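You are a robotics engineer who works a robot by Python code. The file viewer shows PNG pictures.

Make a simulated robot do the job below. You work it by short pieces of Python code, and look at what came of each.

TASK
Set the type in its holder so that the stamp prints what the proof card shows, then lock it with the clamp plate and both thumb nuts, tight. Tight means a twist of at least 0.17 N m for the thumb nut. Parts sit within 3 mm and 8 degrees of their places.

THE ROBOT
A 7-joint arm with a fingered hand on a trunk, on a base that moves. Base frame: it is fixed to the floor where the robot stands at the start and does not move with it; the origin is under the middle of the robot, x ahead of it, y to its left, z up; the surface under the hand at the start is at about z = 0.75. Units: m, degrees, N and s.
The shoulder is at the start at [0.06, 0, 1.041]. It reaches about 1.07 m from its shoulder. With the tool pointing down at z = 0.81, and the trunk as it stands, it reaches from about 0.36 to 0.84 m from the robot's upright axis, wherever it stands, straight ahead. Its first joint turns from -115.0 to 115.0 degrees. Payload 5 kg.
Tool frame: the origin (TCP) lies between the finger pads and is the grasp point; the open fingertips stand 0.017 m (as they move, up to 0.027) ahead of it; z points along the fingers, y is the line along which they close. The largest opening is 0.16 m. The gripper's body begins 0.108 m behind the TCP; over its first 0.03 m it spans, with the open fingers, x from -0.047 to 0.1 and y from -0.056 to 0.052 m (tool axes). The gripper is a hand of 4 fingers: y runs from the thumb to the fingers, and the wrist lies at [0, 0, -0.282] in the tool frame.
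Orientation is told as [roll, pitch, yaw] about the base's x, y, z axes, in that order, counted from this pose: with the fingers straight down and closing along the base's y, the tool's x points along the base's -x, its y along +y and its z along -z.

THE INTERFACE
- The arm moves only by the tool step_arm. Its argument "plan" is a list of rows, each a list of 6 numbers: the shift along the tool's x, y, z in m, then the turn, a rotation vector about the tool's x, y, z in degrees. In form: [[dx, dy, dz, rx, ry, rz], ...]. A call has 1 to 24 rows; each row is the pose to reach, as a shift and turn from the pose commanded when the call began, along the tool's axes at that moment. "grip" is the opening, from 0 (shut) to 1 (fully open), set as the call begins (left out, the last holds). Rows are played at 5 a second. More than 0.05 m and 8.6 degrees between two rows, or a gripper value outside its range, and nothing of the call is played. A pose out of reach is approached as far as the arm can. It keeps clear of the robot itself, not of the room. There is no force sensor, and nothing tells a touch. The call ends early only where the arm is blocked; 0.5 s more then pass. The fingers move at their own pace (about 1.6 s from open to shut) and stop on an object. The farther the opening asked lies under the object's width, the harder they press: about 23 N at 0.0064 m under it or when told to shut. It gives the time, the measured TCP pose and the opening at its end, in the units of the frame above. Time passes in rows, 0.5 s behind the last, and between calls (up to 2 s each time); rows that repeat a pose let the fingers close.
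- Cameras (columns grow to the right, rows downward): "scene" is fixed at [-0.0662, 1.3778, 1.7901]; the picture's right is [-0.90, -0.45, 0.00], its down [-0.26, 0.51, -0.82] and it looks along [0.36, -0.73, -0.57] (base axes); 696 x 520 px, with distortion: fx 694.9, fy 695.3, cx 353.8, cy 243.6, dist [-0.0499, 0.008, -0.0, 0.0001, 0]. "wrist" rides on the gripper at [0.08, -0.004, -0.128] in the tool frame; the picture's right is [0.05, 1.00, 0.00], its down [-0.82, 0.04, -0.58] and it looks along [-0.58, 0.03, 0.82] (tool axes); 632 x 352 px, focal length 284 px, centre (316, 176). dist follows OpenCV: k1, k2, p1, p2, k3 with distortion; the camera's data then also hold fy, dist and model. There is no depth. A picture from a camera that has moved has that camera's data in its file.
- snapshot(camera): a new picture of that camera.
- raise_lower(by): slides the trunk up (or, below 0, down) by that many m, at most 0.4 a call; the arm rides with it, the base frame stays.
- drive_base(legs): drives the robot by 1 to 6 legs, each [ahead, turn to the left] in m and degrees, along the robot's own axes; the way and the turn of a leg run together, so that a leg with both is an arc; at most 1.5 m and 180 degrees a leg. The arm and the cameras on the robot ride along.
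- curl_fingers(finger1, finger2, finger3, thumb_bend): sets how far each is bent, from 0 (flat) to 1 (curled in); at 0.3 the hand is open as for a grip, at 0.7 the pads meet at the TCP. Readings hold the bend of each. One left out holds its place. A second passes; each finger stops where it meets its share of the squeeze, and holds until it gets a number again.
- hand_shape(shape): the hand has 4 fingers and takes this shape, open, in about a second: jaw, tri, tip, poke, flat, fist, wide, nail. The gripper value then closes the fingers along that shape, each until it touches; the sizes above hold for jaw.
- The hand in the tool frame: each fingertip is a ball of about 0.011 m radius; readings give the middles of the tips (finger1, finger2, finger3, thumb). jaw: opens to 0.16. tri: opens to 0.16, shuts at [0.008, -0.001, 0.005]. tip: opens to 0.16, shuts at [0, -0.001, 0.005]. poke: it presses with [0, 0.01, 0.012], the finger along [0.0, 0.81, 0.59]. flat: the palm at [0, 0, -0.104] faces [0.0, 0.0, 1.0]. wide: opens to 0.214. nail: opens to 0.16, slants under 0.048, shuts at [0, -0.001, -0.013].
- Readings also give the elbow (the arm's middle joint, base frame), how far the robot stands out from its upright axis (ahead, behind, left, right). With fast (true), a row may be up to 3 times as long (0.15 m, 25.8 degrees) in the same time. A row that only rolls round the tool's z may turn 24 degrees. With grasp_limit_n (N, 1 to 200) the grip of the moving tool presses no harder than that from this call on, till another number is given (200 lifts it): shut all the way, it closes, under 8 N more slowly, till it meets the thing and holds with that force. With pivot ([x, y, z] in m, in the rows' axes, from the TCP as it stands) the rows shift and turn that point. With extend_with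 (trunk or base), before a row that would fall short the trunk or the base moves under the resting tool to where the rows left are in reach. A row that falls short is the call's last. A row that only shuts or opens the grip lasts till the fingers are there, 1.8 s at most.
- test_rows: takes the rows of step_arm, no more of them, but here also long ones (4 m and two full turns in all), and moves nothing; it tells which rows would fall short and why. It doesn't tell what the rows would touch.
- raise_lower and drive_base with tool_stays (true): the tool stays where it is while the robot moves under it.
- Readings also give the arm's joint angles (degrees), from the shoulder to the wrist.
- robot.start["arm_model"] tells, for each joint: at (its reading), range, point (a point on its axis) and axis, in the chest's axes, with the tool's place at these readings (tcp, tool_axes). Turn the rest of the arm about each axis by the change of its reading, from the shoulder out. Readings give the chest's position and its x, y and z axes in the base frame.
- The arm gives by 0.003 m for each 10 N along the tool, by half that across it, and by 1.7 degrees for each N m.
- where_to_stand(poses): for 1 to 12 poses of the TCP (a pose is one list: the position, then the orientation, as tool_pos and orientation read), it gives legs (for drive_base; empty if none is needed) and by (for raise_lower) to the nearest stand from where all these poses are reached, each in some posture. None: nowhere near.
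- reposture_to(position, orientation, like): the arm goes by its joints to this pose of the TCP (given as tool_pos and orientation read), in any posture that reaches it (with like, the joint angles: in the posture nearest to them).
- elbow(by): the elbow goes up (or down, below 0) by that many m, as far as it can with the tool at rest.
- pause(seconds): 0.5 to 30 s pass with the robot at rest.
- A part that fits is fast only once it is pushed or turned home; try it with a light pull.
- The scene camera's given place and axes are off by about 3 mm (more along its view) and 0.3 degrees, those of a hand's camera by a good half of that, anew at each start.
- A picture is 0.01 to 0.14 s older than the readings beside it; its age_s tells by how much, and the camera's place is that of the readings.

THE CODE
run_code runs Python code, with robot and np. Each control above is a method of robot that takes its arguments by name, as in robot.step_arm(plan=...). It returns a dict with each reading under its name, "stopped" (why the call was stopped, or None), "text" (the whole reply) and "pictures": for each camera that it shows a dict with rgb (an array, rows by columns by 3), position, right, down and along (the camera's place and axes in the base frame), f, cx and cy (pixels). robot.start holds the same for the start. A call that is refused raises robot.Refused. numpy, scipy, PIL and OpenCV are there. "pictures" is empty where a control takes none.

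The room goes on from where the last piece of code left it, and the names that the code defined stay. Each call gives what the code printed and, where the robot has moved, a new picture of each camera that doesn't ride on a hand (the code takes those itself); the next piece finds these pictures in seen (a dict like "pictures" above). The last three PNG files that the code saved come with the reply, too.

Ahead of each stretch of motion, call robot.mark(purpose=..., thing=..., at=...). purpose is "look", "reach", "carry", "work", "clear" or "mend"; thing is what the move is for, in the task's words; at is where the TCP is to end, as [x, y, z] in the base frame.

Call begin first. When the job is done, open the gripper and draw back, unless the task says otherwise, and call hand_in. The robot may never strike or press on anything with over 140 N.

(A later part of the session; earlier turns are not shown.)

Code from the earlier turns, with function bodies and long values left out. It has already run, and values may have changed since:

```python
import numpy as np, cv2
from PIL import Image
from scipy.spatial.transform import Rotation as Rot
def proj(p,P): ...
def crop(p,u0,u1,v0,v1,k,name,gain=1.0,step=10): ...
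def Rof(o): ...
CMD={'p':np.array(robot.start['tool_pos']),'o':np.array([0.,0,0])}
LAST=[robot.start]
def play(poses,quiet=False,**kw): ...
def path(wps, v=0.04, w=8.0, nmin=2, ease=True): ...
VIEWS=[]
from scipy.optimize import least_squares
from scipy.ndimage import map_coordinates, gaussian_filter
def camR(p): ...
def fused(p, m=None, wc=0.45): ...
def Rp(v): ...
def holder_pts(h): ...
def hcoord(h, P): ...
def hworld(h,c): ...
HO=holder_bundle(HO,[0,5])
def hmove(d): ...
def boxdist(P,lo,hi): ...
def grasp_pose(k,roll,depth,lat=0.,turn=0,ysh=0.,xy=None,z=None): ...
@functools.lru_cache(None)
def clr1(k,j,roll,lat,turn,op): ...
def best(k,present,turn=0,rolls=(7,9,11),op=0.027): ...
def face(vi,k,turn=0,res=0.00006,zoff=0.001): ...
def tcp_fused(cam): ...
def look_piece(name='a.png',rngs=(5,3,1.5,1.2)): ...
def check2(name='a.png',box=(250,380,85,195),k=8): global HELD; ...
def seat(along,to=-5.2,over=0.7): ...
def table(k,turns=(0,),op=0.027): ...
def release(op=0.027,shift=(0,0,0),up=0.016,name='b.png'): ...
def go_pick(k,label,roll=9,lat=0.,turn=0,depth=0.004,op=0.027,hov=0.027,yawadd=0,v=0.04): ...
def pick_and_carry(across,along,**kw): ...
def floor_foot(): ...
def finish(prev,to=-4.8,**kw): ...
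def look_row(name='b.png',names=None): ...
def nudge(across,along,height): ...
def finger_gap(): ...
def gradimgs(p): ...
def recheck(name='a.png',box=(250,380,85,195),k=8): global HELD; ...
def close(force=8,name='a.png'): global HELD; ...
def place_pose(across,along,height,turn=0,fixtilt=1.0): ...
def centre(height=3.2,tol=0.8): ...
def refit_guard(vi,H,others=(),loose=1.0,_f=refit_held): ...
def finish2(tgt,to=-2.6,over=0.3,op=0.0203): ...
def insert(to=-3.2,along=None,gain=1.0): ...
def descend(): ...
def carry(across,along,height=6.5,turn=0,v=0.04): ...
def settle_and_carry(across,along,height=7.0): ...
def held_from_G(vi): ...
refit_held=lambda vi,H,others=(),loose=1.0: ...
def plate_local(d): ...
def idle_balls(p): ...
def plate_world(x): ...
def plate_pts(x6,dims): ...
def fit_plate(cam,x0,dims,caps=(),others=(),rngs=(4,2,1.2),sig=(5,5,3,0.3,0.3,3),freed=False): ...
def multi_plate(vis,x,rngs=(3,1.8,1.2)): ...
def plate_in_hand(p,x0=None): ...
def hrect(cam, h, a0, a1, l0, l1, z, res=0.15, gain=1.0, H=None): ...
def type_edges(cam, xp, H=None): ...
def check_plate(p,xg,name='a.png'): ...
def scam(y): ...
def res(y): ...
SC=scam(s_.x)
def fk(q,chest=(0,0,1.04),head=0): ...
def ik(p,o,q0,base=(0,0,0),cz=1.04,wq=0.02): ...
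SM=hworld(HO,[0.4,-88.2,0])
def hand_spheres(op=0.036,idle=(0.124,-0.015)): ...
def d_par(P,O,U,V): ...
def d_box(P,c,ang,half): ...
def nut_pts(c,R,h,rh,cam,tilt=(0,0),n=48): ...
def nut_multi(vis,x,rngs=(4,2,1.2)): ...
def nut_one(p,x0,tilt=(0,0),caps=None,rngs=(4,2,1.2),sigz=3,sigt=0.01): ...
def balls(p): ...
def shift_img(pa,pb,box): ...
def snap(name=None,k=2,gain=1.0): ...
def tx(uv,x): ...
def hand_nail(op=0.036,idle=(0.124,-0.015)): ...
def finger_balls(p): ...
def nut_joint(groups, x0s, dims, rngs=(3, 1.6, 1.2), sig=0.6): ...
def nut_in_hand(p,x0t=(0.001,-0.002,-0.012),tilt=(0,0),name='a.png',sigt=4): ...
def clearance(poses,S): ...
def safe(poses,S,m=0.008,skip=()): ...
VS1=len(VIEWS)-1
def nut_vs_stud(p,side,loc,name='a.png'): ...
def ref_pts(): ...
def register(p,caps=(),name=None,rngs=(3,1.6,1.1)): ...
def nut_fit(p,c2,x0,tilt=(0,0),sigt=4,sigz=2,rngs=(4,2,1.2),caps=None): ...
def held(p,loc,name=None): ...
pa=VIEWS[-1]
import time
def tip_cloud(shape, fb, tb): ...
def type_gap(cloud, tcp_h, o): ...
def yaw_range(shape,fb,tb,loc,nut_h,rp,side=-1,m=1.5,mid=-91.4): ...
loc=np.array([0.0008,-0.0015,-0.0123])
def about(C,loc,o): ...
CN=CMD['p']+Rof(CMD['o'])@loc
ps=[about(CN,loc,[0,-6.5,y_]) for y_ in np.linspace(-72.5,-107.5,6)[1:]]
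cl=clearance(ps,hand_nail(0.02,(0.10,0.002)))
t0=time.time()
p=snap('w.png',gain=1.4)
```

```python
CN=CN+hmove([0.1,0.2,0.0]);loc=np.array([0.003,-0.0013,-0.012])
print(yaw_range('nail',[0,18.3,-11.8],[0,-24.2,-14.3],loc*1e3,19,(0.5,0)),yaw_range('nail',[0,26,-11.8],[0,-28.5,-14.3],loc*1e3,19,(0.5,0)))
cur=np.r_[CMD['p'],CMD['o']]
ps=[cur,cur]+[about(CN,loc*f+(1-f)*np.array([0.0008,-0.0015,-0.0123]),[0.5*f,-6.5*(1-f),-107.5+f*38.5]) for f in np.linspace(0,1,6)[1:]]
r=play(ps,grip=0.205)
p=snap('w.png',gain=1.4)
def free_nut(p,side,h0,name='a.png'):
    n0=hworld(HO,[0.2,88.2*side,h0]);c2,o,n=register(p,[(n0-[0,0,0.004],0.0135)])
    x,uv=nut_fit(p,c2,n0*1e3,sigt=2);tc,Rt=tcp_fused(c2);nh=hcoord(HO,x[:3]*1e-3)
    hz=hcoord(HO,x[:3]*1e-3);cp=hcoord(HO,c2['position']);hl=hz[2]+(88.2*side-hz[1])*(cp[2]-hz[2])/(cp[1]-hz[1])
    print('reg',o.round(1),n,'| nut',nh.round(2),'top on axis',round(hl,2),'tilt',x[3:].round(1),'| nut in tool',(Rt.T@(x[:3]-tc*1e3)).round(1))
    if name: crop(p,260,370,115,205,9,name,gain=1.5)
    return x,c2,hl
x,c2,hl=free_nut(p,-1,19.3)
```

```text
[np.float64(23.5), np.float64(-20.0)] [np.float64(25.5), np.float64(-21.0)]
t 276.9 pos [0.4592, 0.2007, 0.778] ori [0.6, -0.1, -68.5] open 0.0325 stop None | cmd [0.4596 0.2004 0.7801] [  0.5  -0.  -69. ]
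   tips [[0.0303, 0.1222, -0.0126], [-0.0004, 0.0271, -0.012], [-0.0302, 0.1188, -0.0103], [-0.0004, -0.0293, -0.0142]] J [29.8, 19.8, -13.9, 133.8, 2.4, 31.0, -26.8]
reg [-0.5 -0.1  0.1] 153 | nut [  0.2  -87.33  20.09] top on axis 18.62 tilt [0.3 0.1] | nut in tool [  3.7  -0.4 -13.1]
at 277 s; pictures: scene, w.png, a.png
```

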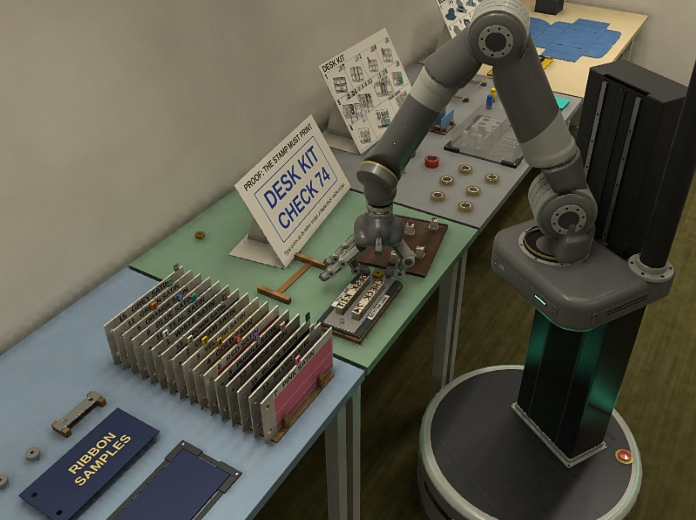

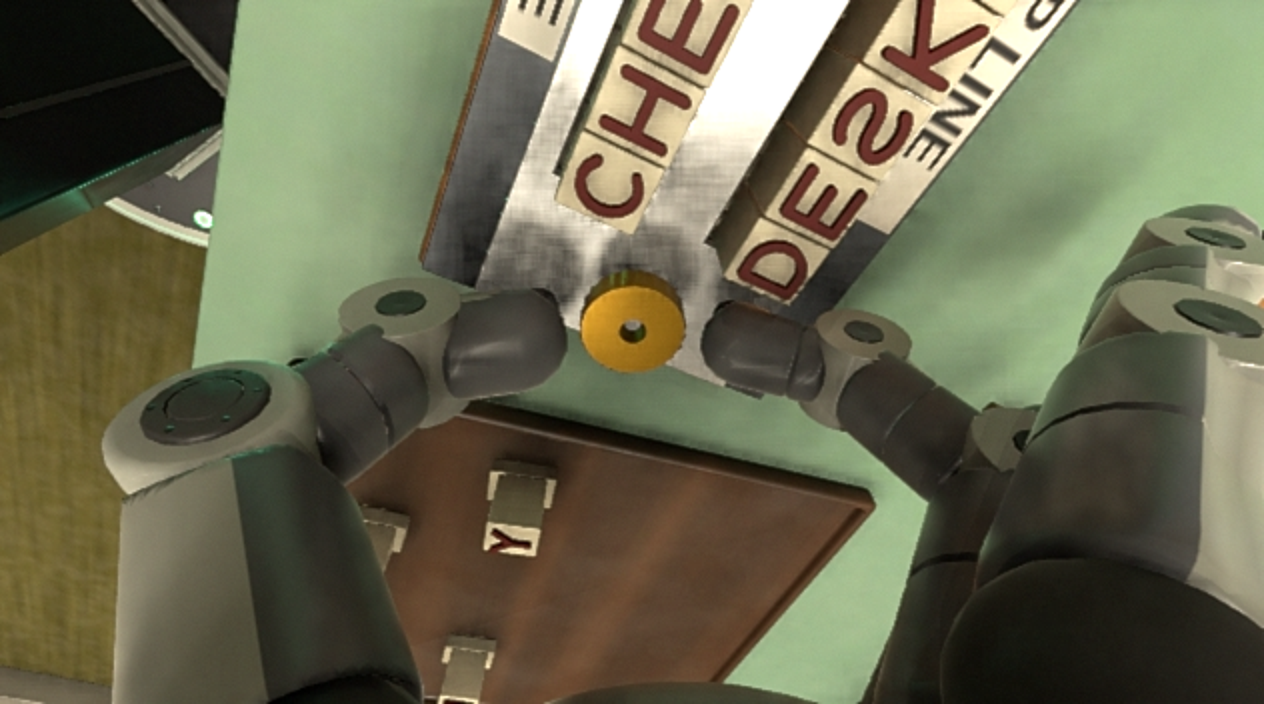

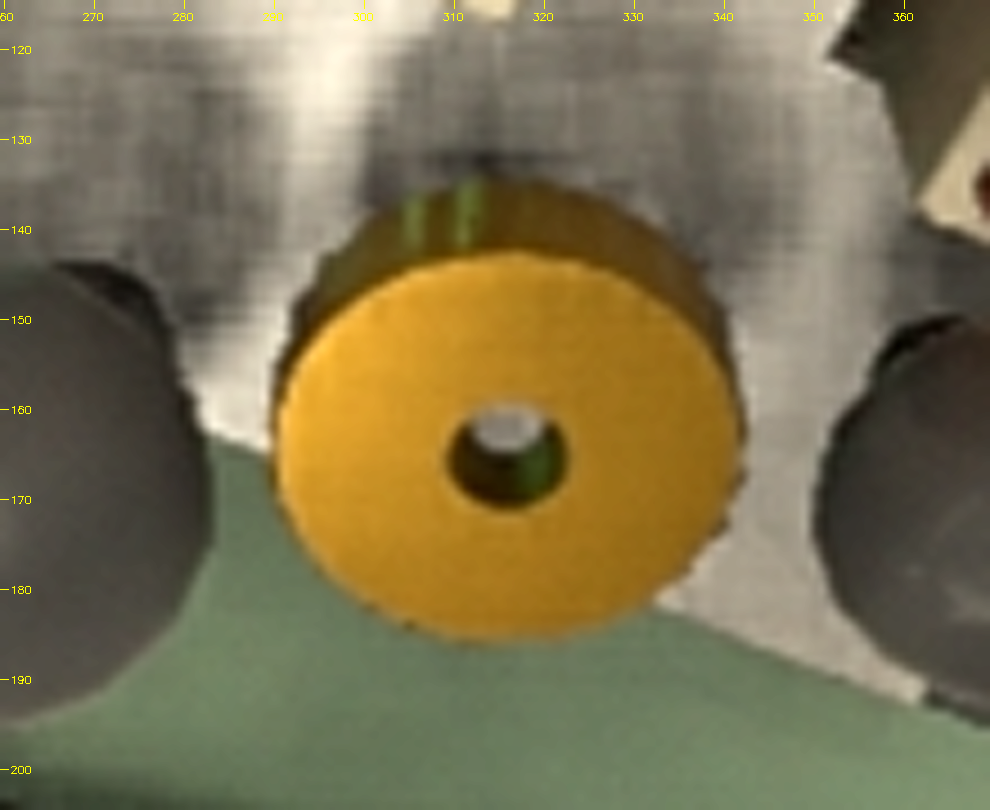

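```python
def tip_depth(p,c2,x):
    # depth of the stud's tip below the nut's top, from its far edge seen in the bore
    cp=c2['position'];N=x[:3]*1e-3;d=N-cp;d[2]=0;d/=np.linalg.norm(d)
    s=np.arange(-3.1,3.2,0.05);side=np.array([-d[1],d[0],0]);prof=0
    for w in (-0.5,0,0.5):
        uv=proj(c2,N+d*s[:,None]*1e-3+side*w*1e-3);prof=prof+map_coordinates(p['rgb'][...,2].astype(float),[uv[:,1],uv[:,0]],order=3)/3
    g=np.gradient(prof,s);k=np.argmin(g[12:])+12
    tanv=np.linalg.norm((N-cp)[:2])/(cp[2]-N[2])
    return (2.2-s[k])/tanv
print(tip_depth(p,c2,x))
Y0,Y1=-69,-110.5;RP_=[0.5,0]
def stroke(CN,loc,y0,y1,rp,force=8,grip=0.11,op=0.205,dz=0.0,look=True):
    a=about(CN,loc,[rp[0],rp[1],y0]);f=np.array([0.14,0.335,0.53,0.725,0.9,1.0])
    t0=LAST[0]['t']
    r=play([a]+[about(CN+[0,0,dz*k],loc,[rp[0],rp[1],y0+(y1-y0)*k]) for k in f],quiet=True,grip=grip,grasp_limit_n=force);assert not r['stopped']
    t1=r['t'];op1=r['opening'];z1=r['tool_pos'][2];pg=snap() if look else None
    CN=CN+[0,0,dz]
    r=play([about(CN,loc,[rp[0],rp[1],y1])]+[about(CN,loc,[rp[0],rp[1],y1+(y0-y1)*k]) for k in f],quiet=True,grip=op);assert not r['stopped']
    print('t',t0,t1,r['t'],'held opening',op1,'z',z1,r['tool_pos'][2],'J',r['joint angles'])
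    return CN,pg
CN=CN+hmove([0.3,0.3,1.0])
ims=[]
for k in range(4):
    CN,pg=stroke(CN,loc,Y0,Y1,RP_,dz=-0.0002)
    p=snap();x,c2,hl=free_nut(p,-1,hl,None);print('depth',round(tip_depth(p,c2,x),2))
    ims.append(np.hstack([crop(q,240,390,115,205,4,None,gain=1.4,step=0) for q in (pg,p)]))
Image.fromarray(np.vstack(ims)).save('a.png')
```

```text
3.921929976662403
t 276.9 278.8 281.4 held opening 0.0195 z 0.7798 0.7779 J [29.8, 19.8, -13.9, 133.7, 2.5, 31.2, -26.4]
reg [-0.  -0.2 -0.4] 147 | nut [  0.07 -87.35  20.01] top on axis 18.59 tilt [0.3 0.2] | nut in tool [  2.8  -1.3 -12.4]
depth 3.77
t 281.4 283.9 286.6 held opening 0.0188 z 0.7796 0.7781 J [30.0, 19.8, -13.7, 133.7, 2.6, 31.1, -26.6]
reg [-0.3 -0.1 -0.2] 148 | nut [  0.   -87.32  20.22] top on axis 18.74 tilt [0.3 0. ] | nut in tool [  3.   -1.4 -12.7]
depth 3.7
t 286.6 289.1 291.8 held opening 0.0196 z 0.7783 0.7784 J [30.3, 19.9, -13.5, 133.6, 2.7, 31.0, -26.9]
reg [-0.4  0.3  1. ] 142 | nut [  0.15 -88.07  19.88] top on axis 19.67 tilt [0.1 0.1] | nut in tool [  3.6  -1.7 -13.3]
depth 3.64
t 291.8 294.3 296.8 held opening 0.0199 z 0.7784 0.7781 J [30.2, 19.9, -13.4, 133.7, 2.7, 30.8, -26.4]
reg [-0.3 -0.1  0.6] 143 | nut [  0.42 -88.08  19.38] top on axis 19.18 tilt [0.4 0.2] | nut in tool [  2.6  -2.1 -13.3]
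depth 3.81
at 297 s; pictures: scene, a.png
```

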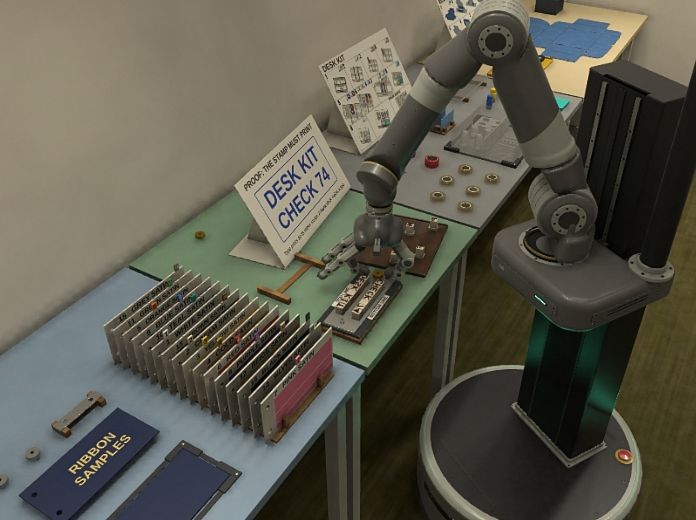

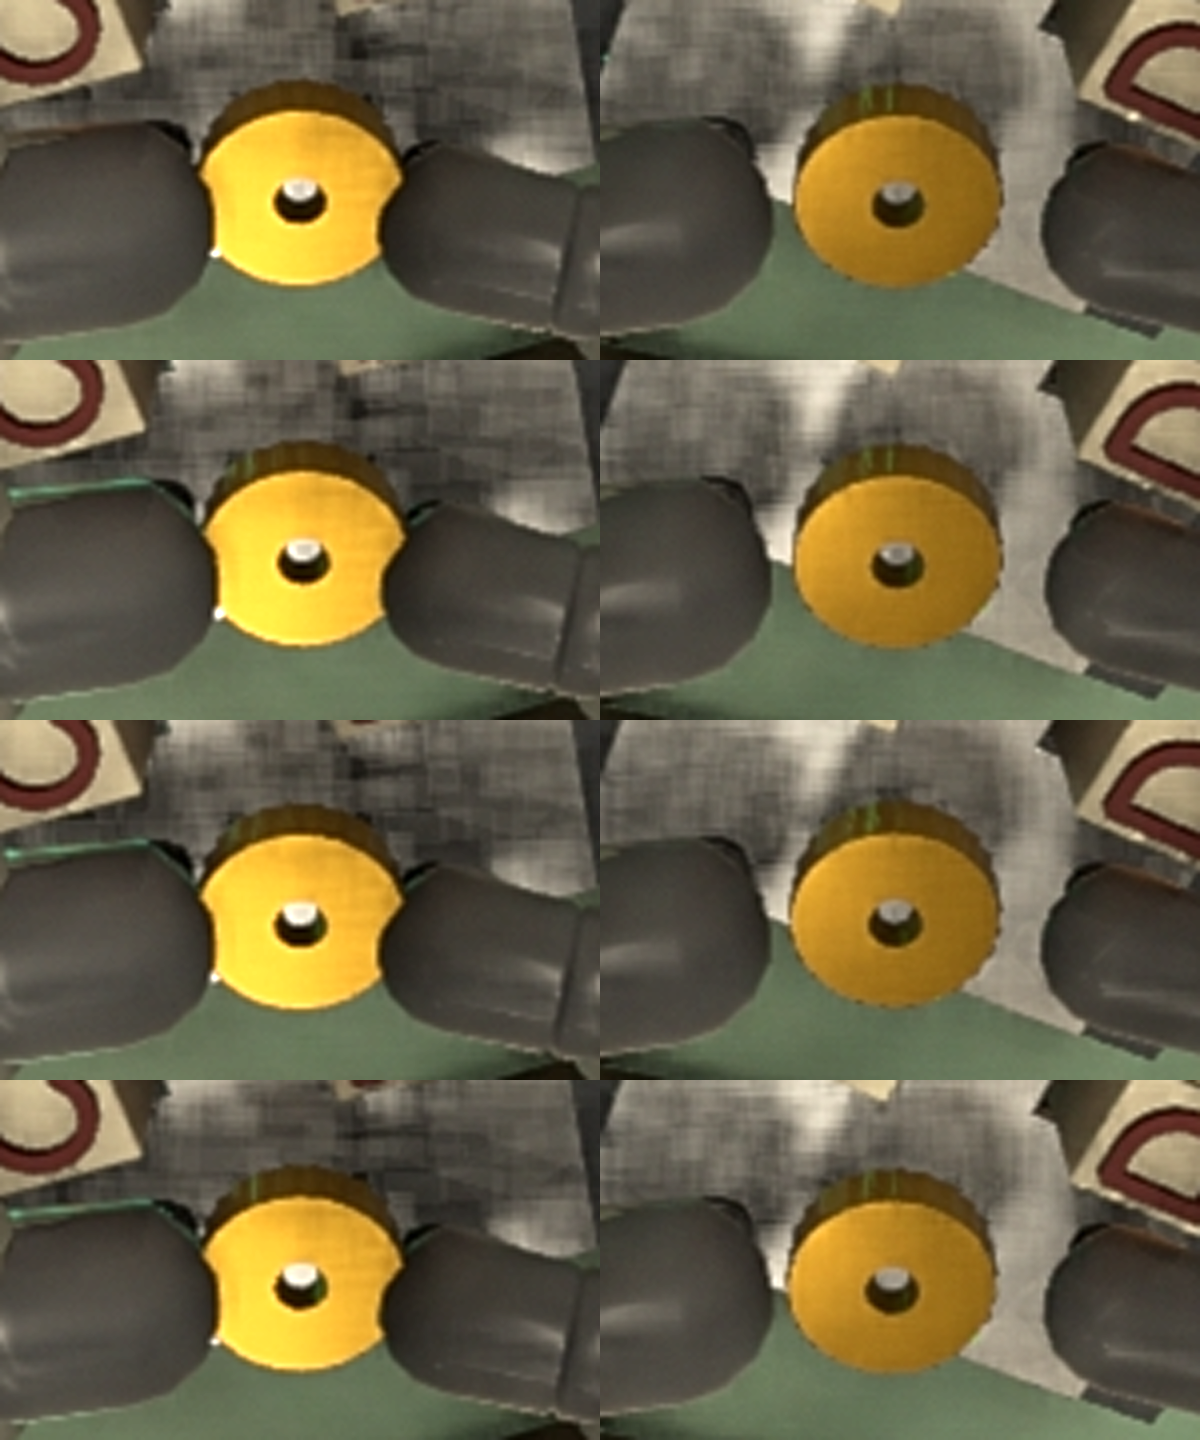

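```python
n=len(VIEWS);idx=[n-9,n-7,n-5,n-3,n-1]
rows=[]
for i in idx:
    p=VIEWS[i];x,c2,_=free_nut(p,-1,19.3,None);N=x[:3]*1e-3
    # unwrap the wall
    a=np.radians(np.arange(40,185,0.25));hh=np.arange(0,-9,-0.1)
    A,Hh=np.meshgrid(a,hh);P=N+np.stack([np.cos(A)*0.01247,np.sin(A)*0.01247,Hh*1e-3],-1)
    uv=proj(c2,P).astype(np.float32);w=cv2.remap(p['rgb'],uv[...,0],uv[...,1],cv2.INTER_CUBIC)
    w=np.clip(w*(110/w[20:70].mean((0,1))[0]),0,255).astype(np.uint8)
    u0,v0=proj(c2,N);g=np.arange(-9,9,0.1);U,V=np.meshgrid(u0+g,v0+g);h_=cv2.remap(p['rgb'],U.astype(np.float32),V.astype(np.float32),cv2.INTER_CUBIC)
    rows.append(np.hstack([cv2.resize(w,(870,180)),np.clip(h_*1.5,0,255).astype(np.uint8)]))
Image.fromarray(np.vstack(rows)).save('a.png')
crop(dict(SC,rgb=seen['scene']['rgb']),345,420,245,305,14,'b.png',gain=1.6);
```

```text
reg [-0.5 -0.1  0.1] 153 | nut [  0.2  -87.33  20.09] top on axis 18.62 tilt [0.3 0.1] | nut in tool [  3.7  -0.4 -13.1]
reg [-0.  -0.2 -0.4] 147 | nut [  0.05 -87.31  20.09] top on axis 18.61 tilt [0.4 0.2] | nut in tool [  2.9  -1.3 -12.5]
reg [-0.3 -0.1 -0.2] 148 | nut [ -0.02 -87.27  20.3 ] top on axis 18.74 tilt [ 0.3 -0. ] | nut in tool [  3.   -1.4 -12.8]
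reg [-0.4  0.3  1. ] 142 | nut [  0.13 -88.03  19.96] top on axis 19.68 tilt [0.2 0.1] | nut in tool [  3.6  -1.7 -13.4]
reg [-0.3 -0.1  0.6] 143 | nut [  0.44 -88.11  19.32] top on axis 19.16 tilt [0.3 0.2] | nut in tool [  2.6  -2.1 -13.3]
at 297 s; pictures: a.png, b.png
```

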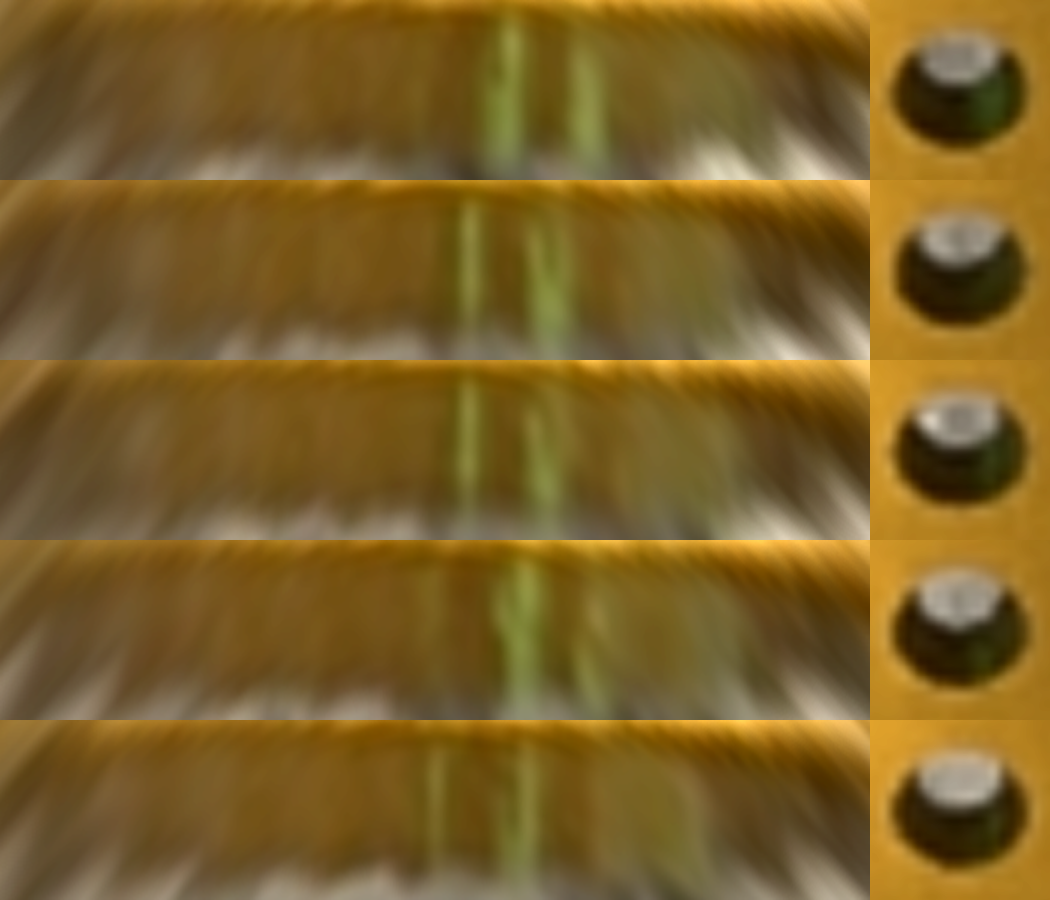

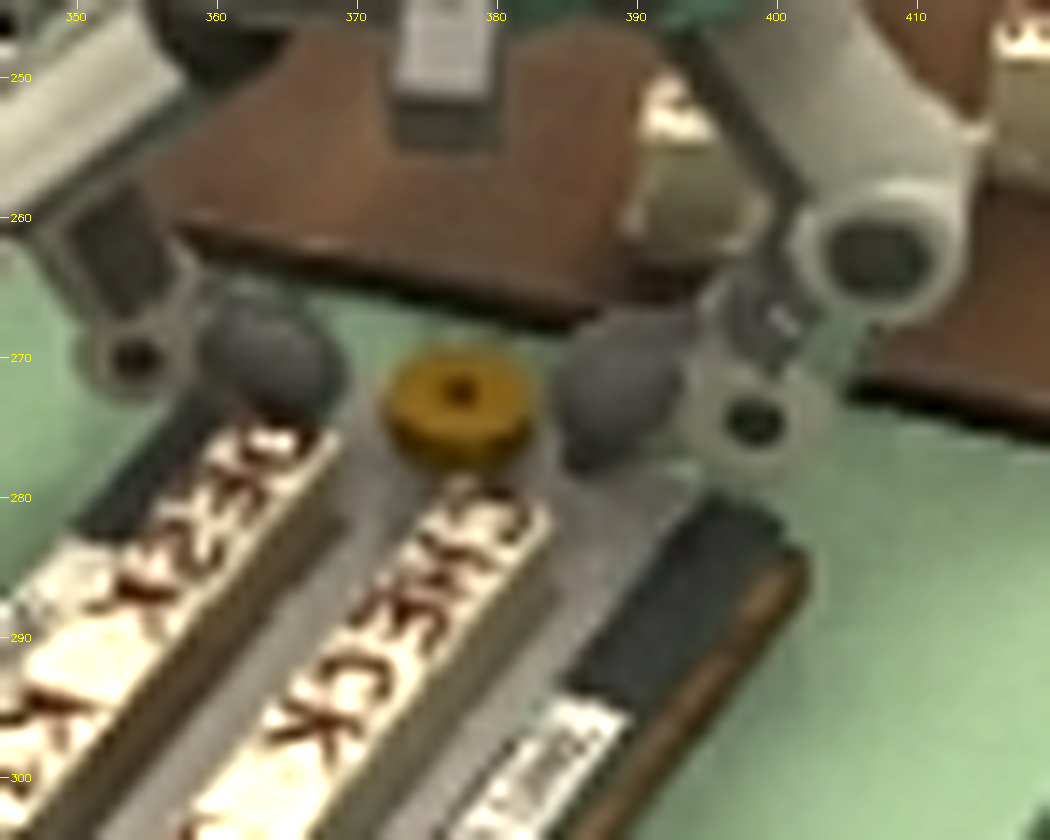

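```python
def wall_img(p,c2,x,a0=30,a1=190):
    N=x[:3]*1e-3;a=np.radians(np.arange(a0,a1,1/6));hh=np.arange(1,-10,-0.08)
    A,Hh=np.meshgrid(a,hh);P=N+np.stack([np.cos(A)*0.01247,np.sin(A)*0.01247,Hh*1e-3],-1)
    uv=proj(c2,P).astype(np.float32);w=cv2.remap(p['rgb'],uv[...,0],uv[...,1],cv2.INTER_CUBIC).astype(float)
    w=w-cv2.GaussianBlur(w,(0,0),sigmaX=40,sigmaY=0.1)
    return np.clip(w*5+120,0,255).astype(np.uint8)
def msnap(n=4):
    q=[snap() for _ in range(n)];p=q[0];del VIEWS[-(n-1):]
    p['rgb']=np.mean([v['rgb'].astype(float) for v in q],0).round().astype(np.uint8);return p
rows=[];pics=[]
def rec():
    p=msnap();x,c2,_=free_nut(p,-1,19.3,None);rows.append(wall_img(p,c2,x));pics.append(p);print(p['ori'],round(tip_depth(p,c2,x),2),p['tips'][[1,3]].tolist())
rec()
r=play([about(CN,loc,[0.5,0,y_]) for y_ in (Y0,Y0-4)],quiet=True,grip=0.11,grasp_limit_n=8);rec()
r=play([about(CN,loc,[0.5,0,y_]) for y_ in (Y0-9,)],quiet=True);rec()
r=play([about(CN,loc,[0.5,0,y_]) for y_ in (Y0-14,)],quiet=True);rec()
r=play([about(CN,loc,[0.5,0,y_]) for y_ in np.linspace(Y0-14,Y1,5)[1:]],quiet=True);rec()
Image.fromarray(np.vstack(rows)).save('a.png')
Image.fromarray(np.vstack([np.hstack([crop(q,275,355,125,195,6,None,gain=1.5,step=0) for q in pics[k:k+2]]) for k in (0,2)])).save('b.png')
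```

```text
reg [-0.3 -0.1  0.6] 144 | nut [  0.43 -88.12  19.32] top on axis 19.19 tilt [0.4 0.2] | nut in tool [  2.6  -2.1 -13.3]
[  0.7   0.  -69. ] 3.81 [[0.0008, 0.027, -0.0119], [0.0001, -0.0288, -0.0134]]
reg [0.3 0.2 0.5] 141 | nut [  0.17 -88.07  19.4 ] top on axis 19.19 tilt [0.4 0.3] | nut in tool [  2.7  -1.2 -13.6]
[  0.7   0.  -72.9] 3.59 [[-0.0001, 0.0188, -0.0134], [0.0006, -0.0239, -0.0139]]
reg [0.  0.1 0.7] 144 | nut [  0.01 -88.14  19.21] top on axis 19.12 tilt [0.1 0.2] | nut in tool [  2.6  -1.2 -13.4]
[  0.3   0.  -77.9] 3.57 [[-0.0001, 0.0188, -0.0134], [0.0006, -0.0239, -0.0139]]
reg [ 0.1 -0.1  0.9] 149 | nut [  0.01 -87.92  19.56] top on axis 19.14 tilt [0.5 0.1] | nut in tool [  2.8  -1.2 -13.7]
[  0.4   0.1 -83. ] 3.37 [[-0.0001, 0.0188, -0.0134], [0.0006, -0.0239, -0.0139]]
reg [0.5 0.1 0.8] 132 | nut [  0.08 -87.82  19.64] top on axis 19.05 tilt [-0.6  0.1] | nut in tool [  2.8  -0.9 -13.9]
[   0.7    0.1 -110.6] 3.36 [[-0.0001, 0.0188, -0.0134], [0.0006, -0.0239, -0.0139]]
at 301 s; pictures: scene, a.png, b.png
```

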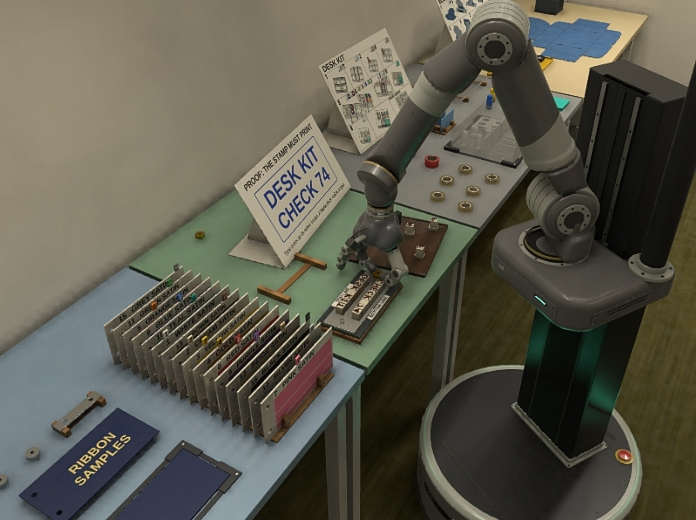

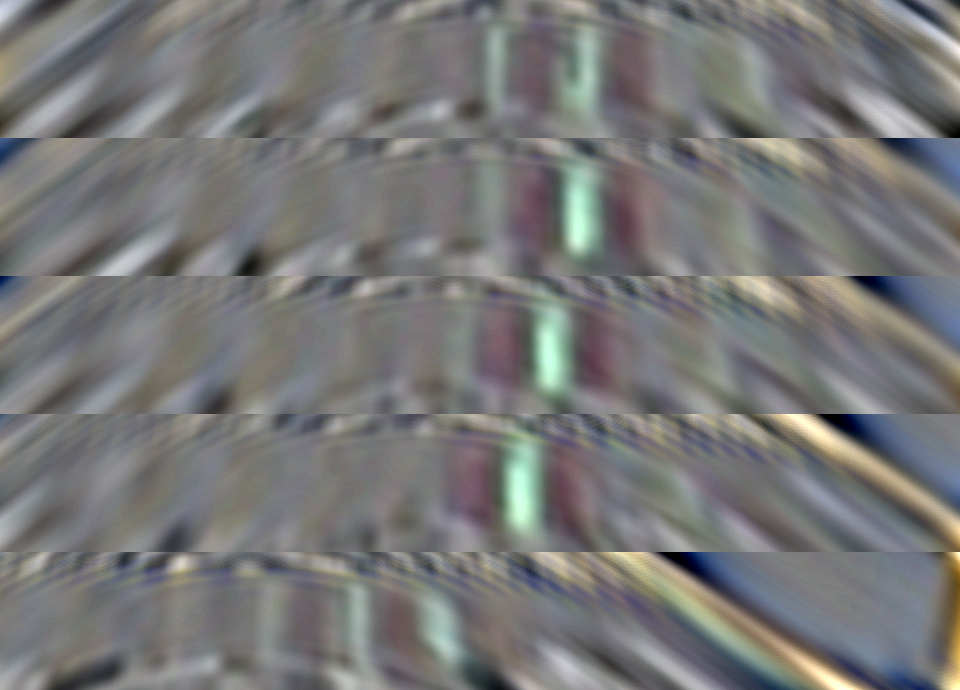

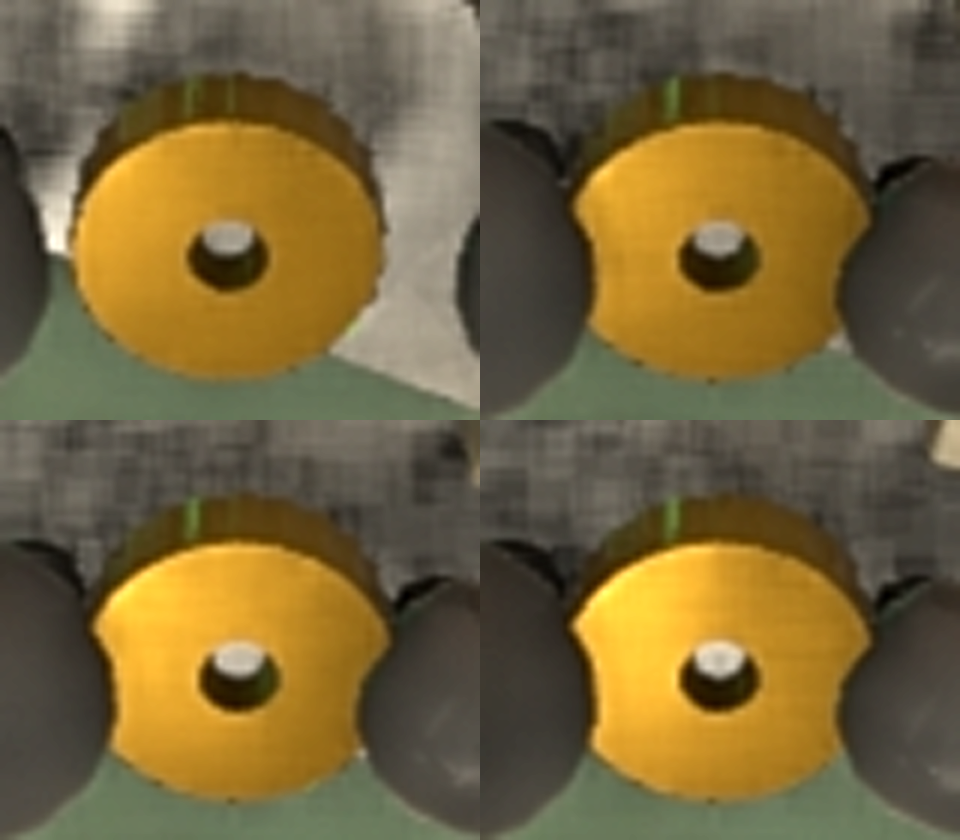

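```python
YM=-91.4;OS=[0.5,0,YM]
def spin_cycle(CN,side,yf,yt,rf=20.0,rt=22.6,o=None,dz=0):
    # ball centres relative to the stud: a = across, b = away from the type; CN = commanded nut centre, TCP 12 mm below it
    o=OS if o is None else o;R=Rof(o);ya=R[:,1].copy();ya[2]=0;ya/=np.linalg.norm(ya);yb=hmove([0,1000*side,0]);G=yf-yt
    cw=np.cross(ya,yb)[2]<0   # does finger side -> free side run clockwise?
    arc=lambda r,angs:[(r*np.cos(np.radians(t)),r*np.sin(np.radians(t))) for t in angs]
    F=arc(rf,(-20,-2,17,36,55,72))+[(7,23.5),(19,24.5),(33,25)]+[(a+G,b) for a,b in [(-11.5,24.5)]+arc(rt,(116,136,156,176,196))]+[((rf+G-rt)/2,-6.8)]
    if not cw: F=F[:-1][::-1]+F[-1:]
    return [np.r_[np.asarray(CN)+(ya*(a-yf)+yb*b)*1e-3+[0,0,-0.012+dz],o] for a,b in F]
ps=spin_cycle(CN,-1,27.0,-28.8,dz=0.0003)
home=ps[-1]
cl=tip_cloud('nail',np.array([0,27,-11.9]),np.array([0,-28.8,-14.0]))
def gaps(ps,side,CN,cl,H=17.7):
    g=[type_gap(cl,np.r_[0.2,88.2*side,H]+(q[:3]-CN)@Rp([0,0,HO[2]])*1e3,q[3:]) for q in ps];return np.min(g,0).round(1)
print(gaps(ps,-1,CN,cl));safe(ps,hand_nail(0.033),0.006)
cur=np.r_[CMD['p'],CMD['o']]
r=play([cur]+[cur+(home-cur)*f for f in (0.3,0.7,1.0)],grip=0.205)
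p=msnap();x,c2,hl=free_nut(p,-1,19,None);print('depth',round(tip_depth(p,c2,x),2));pA=p
yf,yt=r['fingertips'][1][1]*1e3,r['fingertips'][3][1]*1e3
ps=spin_cycle(CN,-1,(27+yf)/2,(-28.8+yt)/2,dz=0.0003)
r=play(ps)
p=msnap();x,c2,hl=free_nut(p,-1,19,None);print('depth',round(tip_depth(p,c2,x),2))
Image.fromarray(np.hstack([crop(q,260,370,100,205,5,None,gain=1.3,step=0) for q in (pA,p)])).save('a.png')
```

```text
[6.1 3.8]
{'card': 0.0882, 'strut': 0.1974, 'foot': 0.0882, 'rack': 0.1769, 'wall': 0.4155, 'rest': 0.0177, 'tray': 0.0197, 'spares': 0.0337, 'table': 0.0234}
t 303.0 pos [0.4574, 0.212, 0.7809] ori [0.7, 0.0, -91.6] open 0.0324 stop None | cmd [0.4573 0.2098 0.7806] [  0.5   0.  -91.4]
   tips [[0.0292, 0.1241, -0.0141], [-0.0002, 0.0273, -0.0117], [-0.0296, 0.1245, -0.0149], [-0.0004, -0.0292, -0.0134]] J [23.1, 20.0, -19.3, 133.8, 6.1, 31.6, -5.8]
reg [-0.1  0.5  1.1] 182 | nut [  0.12 -88.23  19.19] top on axis 19.24 tilt [-0.6 -0. ] | nut in tool [ -7.9   0.7 -10.6]
depth 3.56
t 306.6 pos [0.4582, 0.2116, 0.778] ori [0.5, 0.0, -91.3] open 0.0327 stop None | cmd [0.4573 0.2098 0.7806] [  0.5   0.  -91.4]
   tips [[0.0292, 0.1241, -0.0141], [0.0005, 0.0272, -0.0122], [-0.0296, 0.1245, -0.0149], [-0.0004, -0.0292, -0.0134]] J [23.2, 20.4, -19.3, 133.7, 6.4, 31.4, -6.1]
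reg [-0.1  0.1  0.8] 184 | nut [  0.16 -87.56  19.05] top on axis 18.21 tilt [-0.6  0.4] | nut in tool [ -7.7   0.3 -12.6]
depth 3.51
at 307 s; pictures: scene, a.png
```

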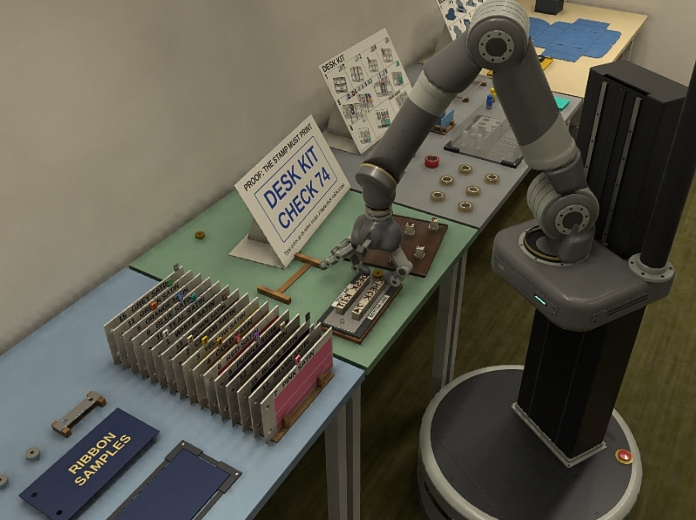

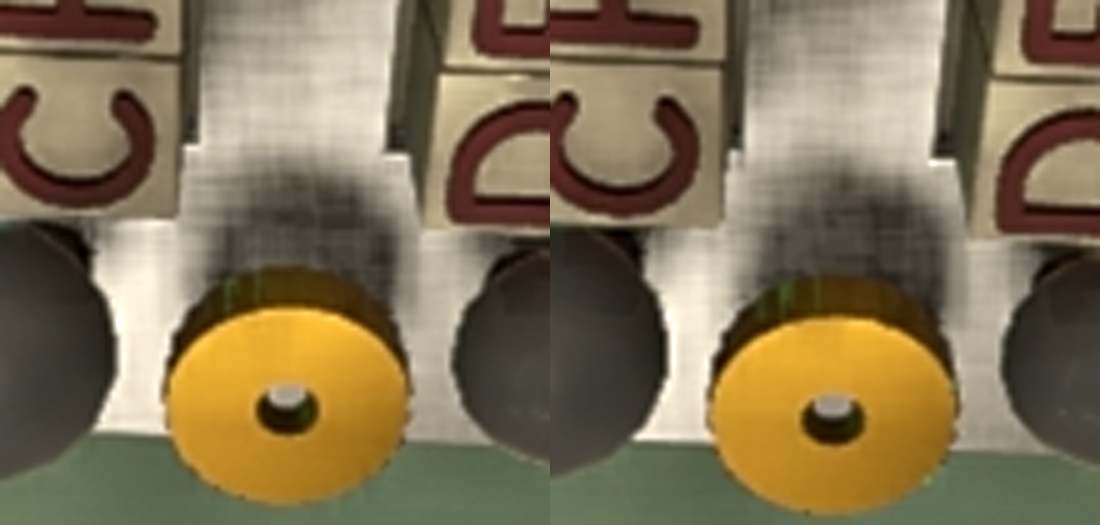

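```python
def gray(p):
    g=p['rgb'].astype(np.float32);return np.log(g.mean(2)+12)
def patch_shift(ga,gb,ua,ub,h=11,mask=None):
    # where does the patch at ua (in a) lie in b, starting from ub
    A=cv2.getRectSubPix(ga,(2*h+1,2*h+1),tuple(map(float,ua)));B=cv2.getRectSubPix(gb,(2*h+13,2*h+13),tuple(map(float,ub)))
    W=np.array([[1,0,6],[0,1,6]],np.float32)
    cc,W=cv2.findTransformECC(A,B,W,cv2.MOTION_AFFINE if h>9 else cv2.MOTION_TRANSLATION,(3,200,1e-6),None,3)
    return np.asarray(ub)+W@[h,h,1]-(h+6),cc
def descent(pa,pb,side=-1,H=19.0):
    ca,cb=fused(pa),fused(pb);ca=register(pa,[(hworld(HO,[0.2,88.2*side,15]),0.0135)])[0];ga,gb=gray(pa),gray(pb)
    P=np.array([hworld(HO,[a,l*side,23.5]) for a in (-20,20) for l in (57,41,25,9)]);ua=proj(ca,P);keep=[];ub=[]
    for k in range(len(P)):
        if ua[k,1]<20 or ua[k,1]>330: continue
        try: u,cc=patch_shift(ga,gb,ua[k],proj(cb,P[k]),13)
        except Exception: continue
        if cc>0.9: keep.append(k);ub.append(u)
    P=P[keep];ub=np.array(ub)
    def cam(y):
        q=dict(cb);Rc=Rot.from_rotvec(y[3:],degrees=True).as_matrix()@camR(cb);q.update(position=cb['position']+y[:3]*1e-3,right=Rc[:,0],down=Rc[:,1],along=Rc[:,2]);return q
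    s=least_squares(lambda y:np.r_[((proj(cam(y),P)-ub)/0.1).ravel(),y[:3]/2,y[3:]/0.08],np.zeros(6));c2=cam(s.x)
    N=hworld(HO,[0.2,88.2*side,H])*1e3;out=[]
    for p_,c_ in ((pa,ca),(pb,c2)):
        x,_=nut_fit(p_,c_,N,sigt=0.3,sigz=0.01);hz=hcoord(HO,x[:3]*1e-3);cp=hcoord(HO,c_['position'])
        d=(cp-hz)[:2];e=np.array([0.2,88.2*side])-hz[:2];out.append(hz[2]+(e@d)/(d@d)*(cp[2]-hz[2]))
    return round(out[1]-out[0],2),len(P),round(float(np.abs(s.fun[:-6]).mean()*0.1),2)
n=len(VIEWS)
print([(i,round(VIEWS[i]['ori'][2]),VIEWS[i]['opening']) for i in range(VS1,n)])
for j in idx[1:]: print(idx[0],j,descent(VIEWS[idx[0]],VIEWS[j]))
print('loop',descent(VIEWS[n-2],VIEWS[n-1]))
```

```text
[(161, -72, 0.0188), (162, -72, 0.0188), (163, -72, 0.0188), (164, -72, 0.0188), (165, -72, 0.0189), (166, -108, 0.0193), (167, -68, 0.0325), (168, -110, 0.0195), (169, -69, 0.0326), (170, -111, 0.0188), (171, -69, 0.033), (172, -111, 0.0196), (173, -69, 0.0327), (174, -111, 0.0199), (175, -69, 0.0332), (176, -69, 0.0332), (177, -73, 0.0206), (178, -78, 0.0202), (179, -83, 0.0202), (180, -111, 0.0201), (181, -92, 0.0324), (182, -91, 0.0327)]
167 169 (np.float64(-0.07), 6, 0.04)
167 171 (np.float64(-0.15), 6, 0.04)
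167 173 (np.float64(-0.17), 6, 0.08)
167 175 (np.float64(-0.27), 6, 0.04)
loop (np.float64(-0.04), 6, 0.05)
at 307 s; pictures: none, as the robot has not moved
```

```python
pA=VIEWS[-1]
ps=spin_cycle(CN,-1,27.2,-29.0,rf=18.5,rt=21.1,dz=0.0003);print(gaps(ps,-1,CN,cl))
pics=[]
for seg in (ps[:3],ps[3:13],ps[13:]):
    r=play(seg,quiet=True);assert not r['stopped']
    p=msnap();pics.append(p);x,c2,hl=free_nut(p,-1,19,None);tc,Rt=tcp_fused(c2)
    b=[(hcoord(HO,tc+Rt@p['tips'][k])-[0.2,-88.2,0]) for k in (1,3)]
    print('balls',np.round(b,1).tolist(),'rho',[round(float(np.hypot(*q[:2])),1) for q in b],p['tips'][[1,3]].tolist(),'descent',descent(pA,p))
Image.fromarray(np.hstack([crop(q,265,365,100,205,4,None,gain=1.3,step=0) for q in pics])).save('a.png')
```

```text
[6.  3.8]
reg [-0.2  0.3  1.4] 140 | nut [  0.29 -88.07  19.16] top on axis 18.96 tilt [-0.2  0.2] | nut in tool [  4.2   8.1 -12.4]
balls [[21.1, -4.4, 18.2], [-37.2, -4.5, 19.9]] rho [21.6, 37.5] [[-0.0004, 0.0291, -0.0113], [-0.0004, -0.0292, -0.0134]] descent (np.float64(-0.37), 6, 0.1)
reg [-0.1 -0.   0.8] 125 | nut [ -0.   -87.84  19.33] top on axis 18.74 tilt [ 0.3 -0.3] | nut in tool [  9.1  -8.4 -13.7]
balls [[35.3, -8.7, 17.7], [-21.1, -8.9, 19.8]] rho [36.3, 22.9] [[0.0, 0.0271, -0.0118], [-0.0002, -0.0292, -0.0143]] descent (np.float64(-0.29), 5, 0.68)
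reg [-0.  -0.2  0.9] 193 | nut [  0.11 -87.44  18.85] top on axis 17.85 tilt [-0.2  0.3] | nut in tool [ -8.1   2.2 -12.8]
balls [[24.8, 8.8, 18.1], [-30.9, 8.8, 19.8]] rho [26.4, 32.1] [[0.0, 0.0271, -0.0118], [-0.0001, -0.0286, -0.0141]] descent (np.float64(-0.32), 6, 0.07)
at 311 s; pictures: scene, a.png
```

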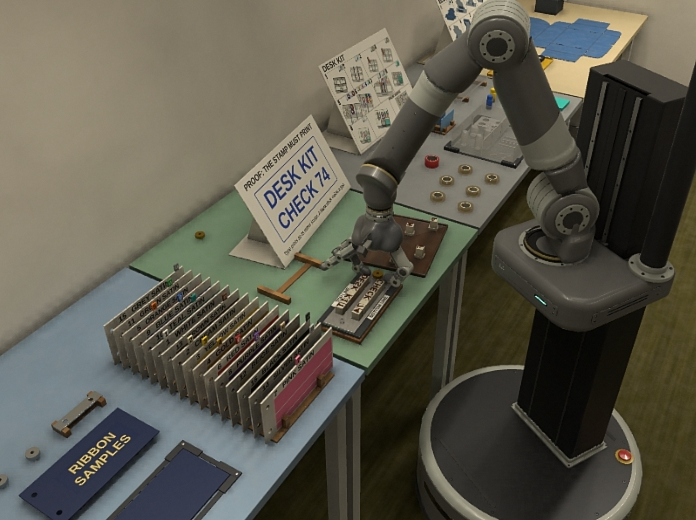

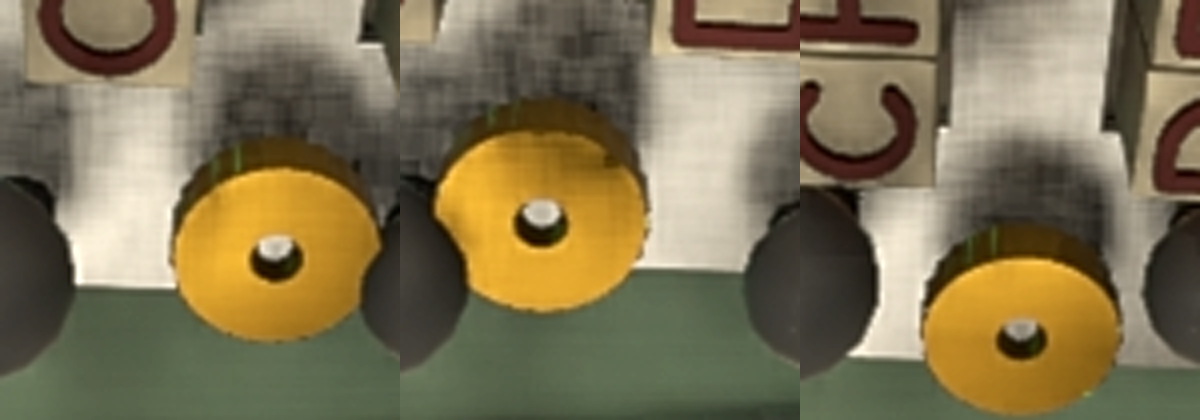

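```python
def spin_cycle(CN,side,yf,yt,rf=(16.3,18.8),rt=(19.8,21.3),o=None,dz=0):
    o=OS if o is None else o;R=Rof(o);ya=R[:,1].copy();ya[2]=0;ya/=np.linalg.norm(ya);yb=hmove([0,1000*side,0]);G=yf-yt
    cw=np.cross(ya,yb)[2]<0
    arc=lambda r,angs:[(r[0]*np.cos(np.radians(t)),r[1]*np.sin(np.radians(t))) for t in angs]
    F=arc(rf,(-18,0,19,38,57,76))+[(4,24),(17,25.5),(33,26)]+[(a+G,b) for a,b in [(-9.5,26)]+arc(rt,(113,133,153,173,193))]+[((rf[0]+G-rt[0])/2,-5.5)]
    if not cw: F=F[:-1][::-1]+F[-1:]
    return [np.r_[np.asarray(CN)+(ya*(a-yf)+yb*b)*1e-3+[0,0,-0.012+dz],o] for a,b in F]
ps=spin_cycle(CN,-1,27.2,-29.0,dz=0.0003);print(gaps(ps,-1,CN,cl))
pics=[VIEWS[-1]]
for k in range(2):
    r=play(ps,quiet=True);assert not r['stopped']
    p=msnap();x,c2,hl=free_nut(p,-1,19,None);print(r['t'],'descent',descent(pics[-1],p),'depth',round(tip_depth(p,c2,x),2));pics.append(p)
Image.fromarray(np.hstack([crop(q,265,365,100,205,4,None,gain=1.3,step=0) for q in pics])).save('a.png')
```

```text
[6.2 5.1]
reg [-0.6  0.3  0.7] 179 | nut [ -0.22 -88.07  18.53] top on axis 18.35 tilt [-0.3  0.1] | nut in tool [ -5.6  -0.4 -12.5]
314.8 descent (np.float64(-0.44), 6, 0.07) depth 2.58
reg [-0.5 -0.3  0.1] 176 | nut [ -0.31 -87.36  18.25] top on axis 17.09 tilt [-0.4  0.2] | nut in tool [ -5.2  -0.4 -11.6]
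318.5 descent (np.float64(-0.37), 6, 0.06) depth 2.13
at 318 s; pictures: scene, a.png
```

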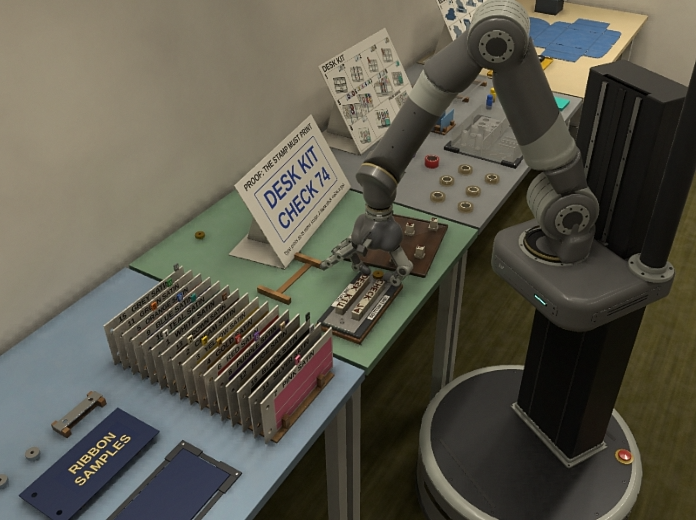

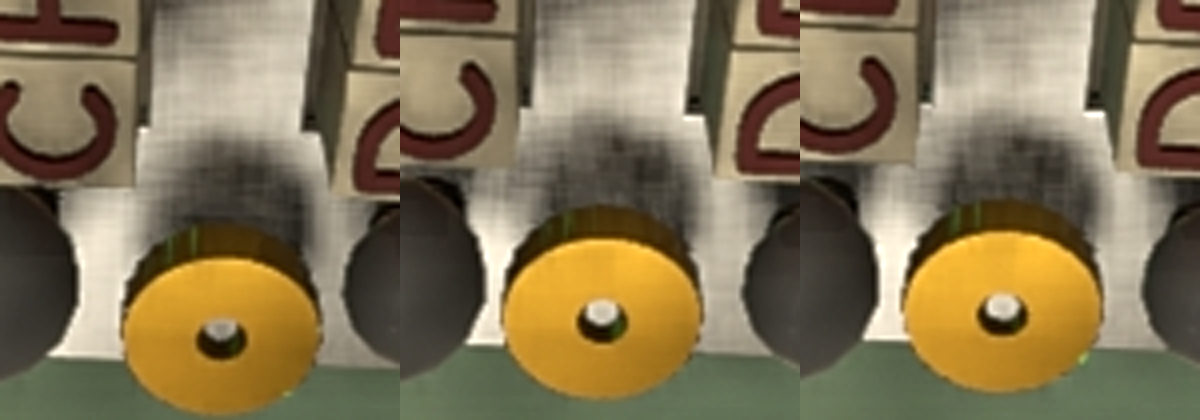

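```python
pics=[VIEWS[-1]];Hn=17.6
for k in range(8):
    s=max(0,17.8-Hn)*0.25
    ps=spin_cycle(CN,-1,27.2,-29.0,rf=(16.3-0.5*s,18.8-0.5*s),rt=(19.8-s,21.3-s),dz=0.0)
    r=play(ps,quiet=True);assert not r['stopped']
    p=msnap();x,c2,hl=free_nut(p,-1,Hn,None);d=descent(pics[-1],p,H=Hn);Hn+=d[0]
    print(r['t'],'descent',d,'H',round(Hn,2),'depth',round(tip_depth(p,c2,x),2),'tcp z',hcoord(HO,tcp_fused(c2)[0])[2].round(1));pics.append(p)
    if d[0]>-0.13: break
Image.fromarray(np.vstack([np.hstack([crop(q,265,365,100,205,4,None,gain=1.3,step=0) for q in (pics+pics[-1:]*6)[j:j+3]]) for j in (0,3,6) if j<len(pics)])).save('a.png')
```

```text
reg [0.2 0.8 0.2] 183 | nut [ -0.28 -87.38  17.81] top on axis 16.68 tilt [-0.3  0.1] | nut in tool [ -5.8   0.8 -10.6]
322.2 descent (np.float64(-0.36), 6, 0.1) H 17.24 depth 1.79 tcp z 7.2
reg [ 0.4 -0.4  0.1] 183 | nut [ -0.25 -87.18  17.54] top on axis 16.12 tilt [-0.1  0.1] | nut in tool [ -4.8   1.4 -10.2]
325.9 descent (np.float64(-0.48), 6, 0.1) H 16.76 depth 1.6 tcp z 7.3
reg [-0.2 -0.   1. ] 178 | nut [ -0.28 -87.31  17.27] top on axis 16.04 tilt [-0.3  0. ] | nut in tool [ -5.6  -0.8 -10.7]
329.6 descent (np.float64(-0.38), 6, 0.08) H 16.38 depth 0.97 tcp z 6.5
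reg [-0.1 -0.3  0.7] 178 | nut [ -0.3  -87.92  16.79] top on axis 16.39 tilt [-0.3  0.2] | nut in tool [-5.   0.1 -8.7]
333.3 descent (np.float64(-0.52), 6, 0.08) H 15.86 depth 0.64 tcp z 8.1
reg [-0.7 -0.3  0.4] 186 | nut [ -0.27 -87.57  15.86] top on axis 14.98 tilt [-0.5  0.7] | nut in tool [-5.8  1.6 -9.2]
337.0 descent (np.float64(-0.32), 6, 0.06) H 15.54 depth 0.42 tcp z 6.6
reg [0.7 0.2 0.3] 179 | nut [ -0.22 -87.22  16.05] top on axis 14.68 tilt [-0.2  0.4] | nut in tool [-5.4  0.7 -9.8]
340.7 descent (np.float64(-0.2), 6, 0.1) H 15.34 depth -0.07 tcp z 6.2
reg [-0.4  0.   0.5] 108 | nut [ -0.05 -87.08  16.67] top on axis 15.1 tilt [0.7 0.1] | nut in tool [-5.7  0.7 -9.5]
Traceback (most recent call last):
  File "code160", line 6, in <module>
    p=msnap();x,c2,hl=free_nut(p,-1,Hn,None);d=descent(pics[-1],p,H=Hn);Hn+=d[0]
                                               ~~~~~~~^^^^^^^^^^^^^^^^^
  File "code157", line 20, in descent
    s=least_squares(lambda y:np.r_[((proj(cam(y),P)-ub)/0.1).ravel(),y[:3]/2,y[3:]/0.08],np.zeros(6));c2=cam(s.x)
  File "code157", line 20, in <lambda>
    s=least_squares(lambda y:np.r_[((proj(cam(y),P)-ub)/0.1).ravel(),y[:3]/2,y[3:]/0.08],np.zeros(6));c2=cam(s.x)
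                                     ~~~~~~~~~~~~~~^~~
ValueError: operands could not be broadcast together with shapes (0,2) (0,)
at 344 s; pictures: scene
```

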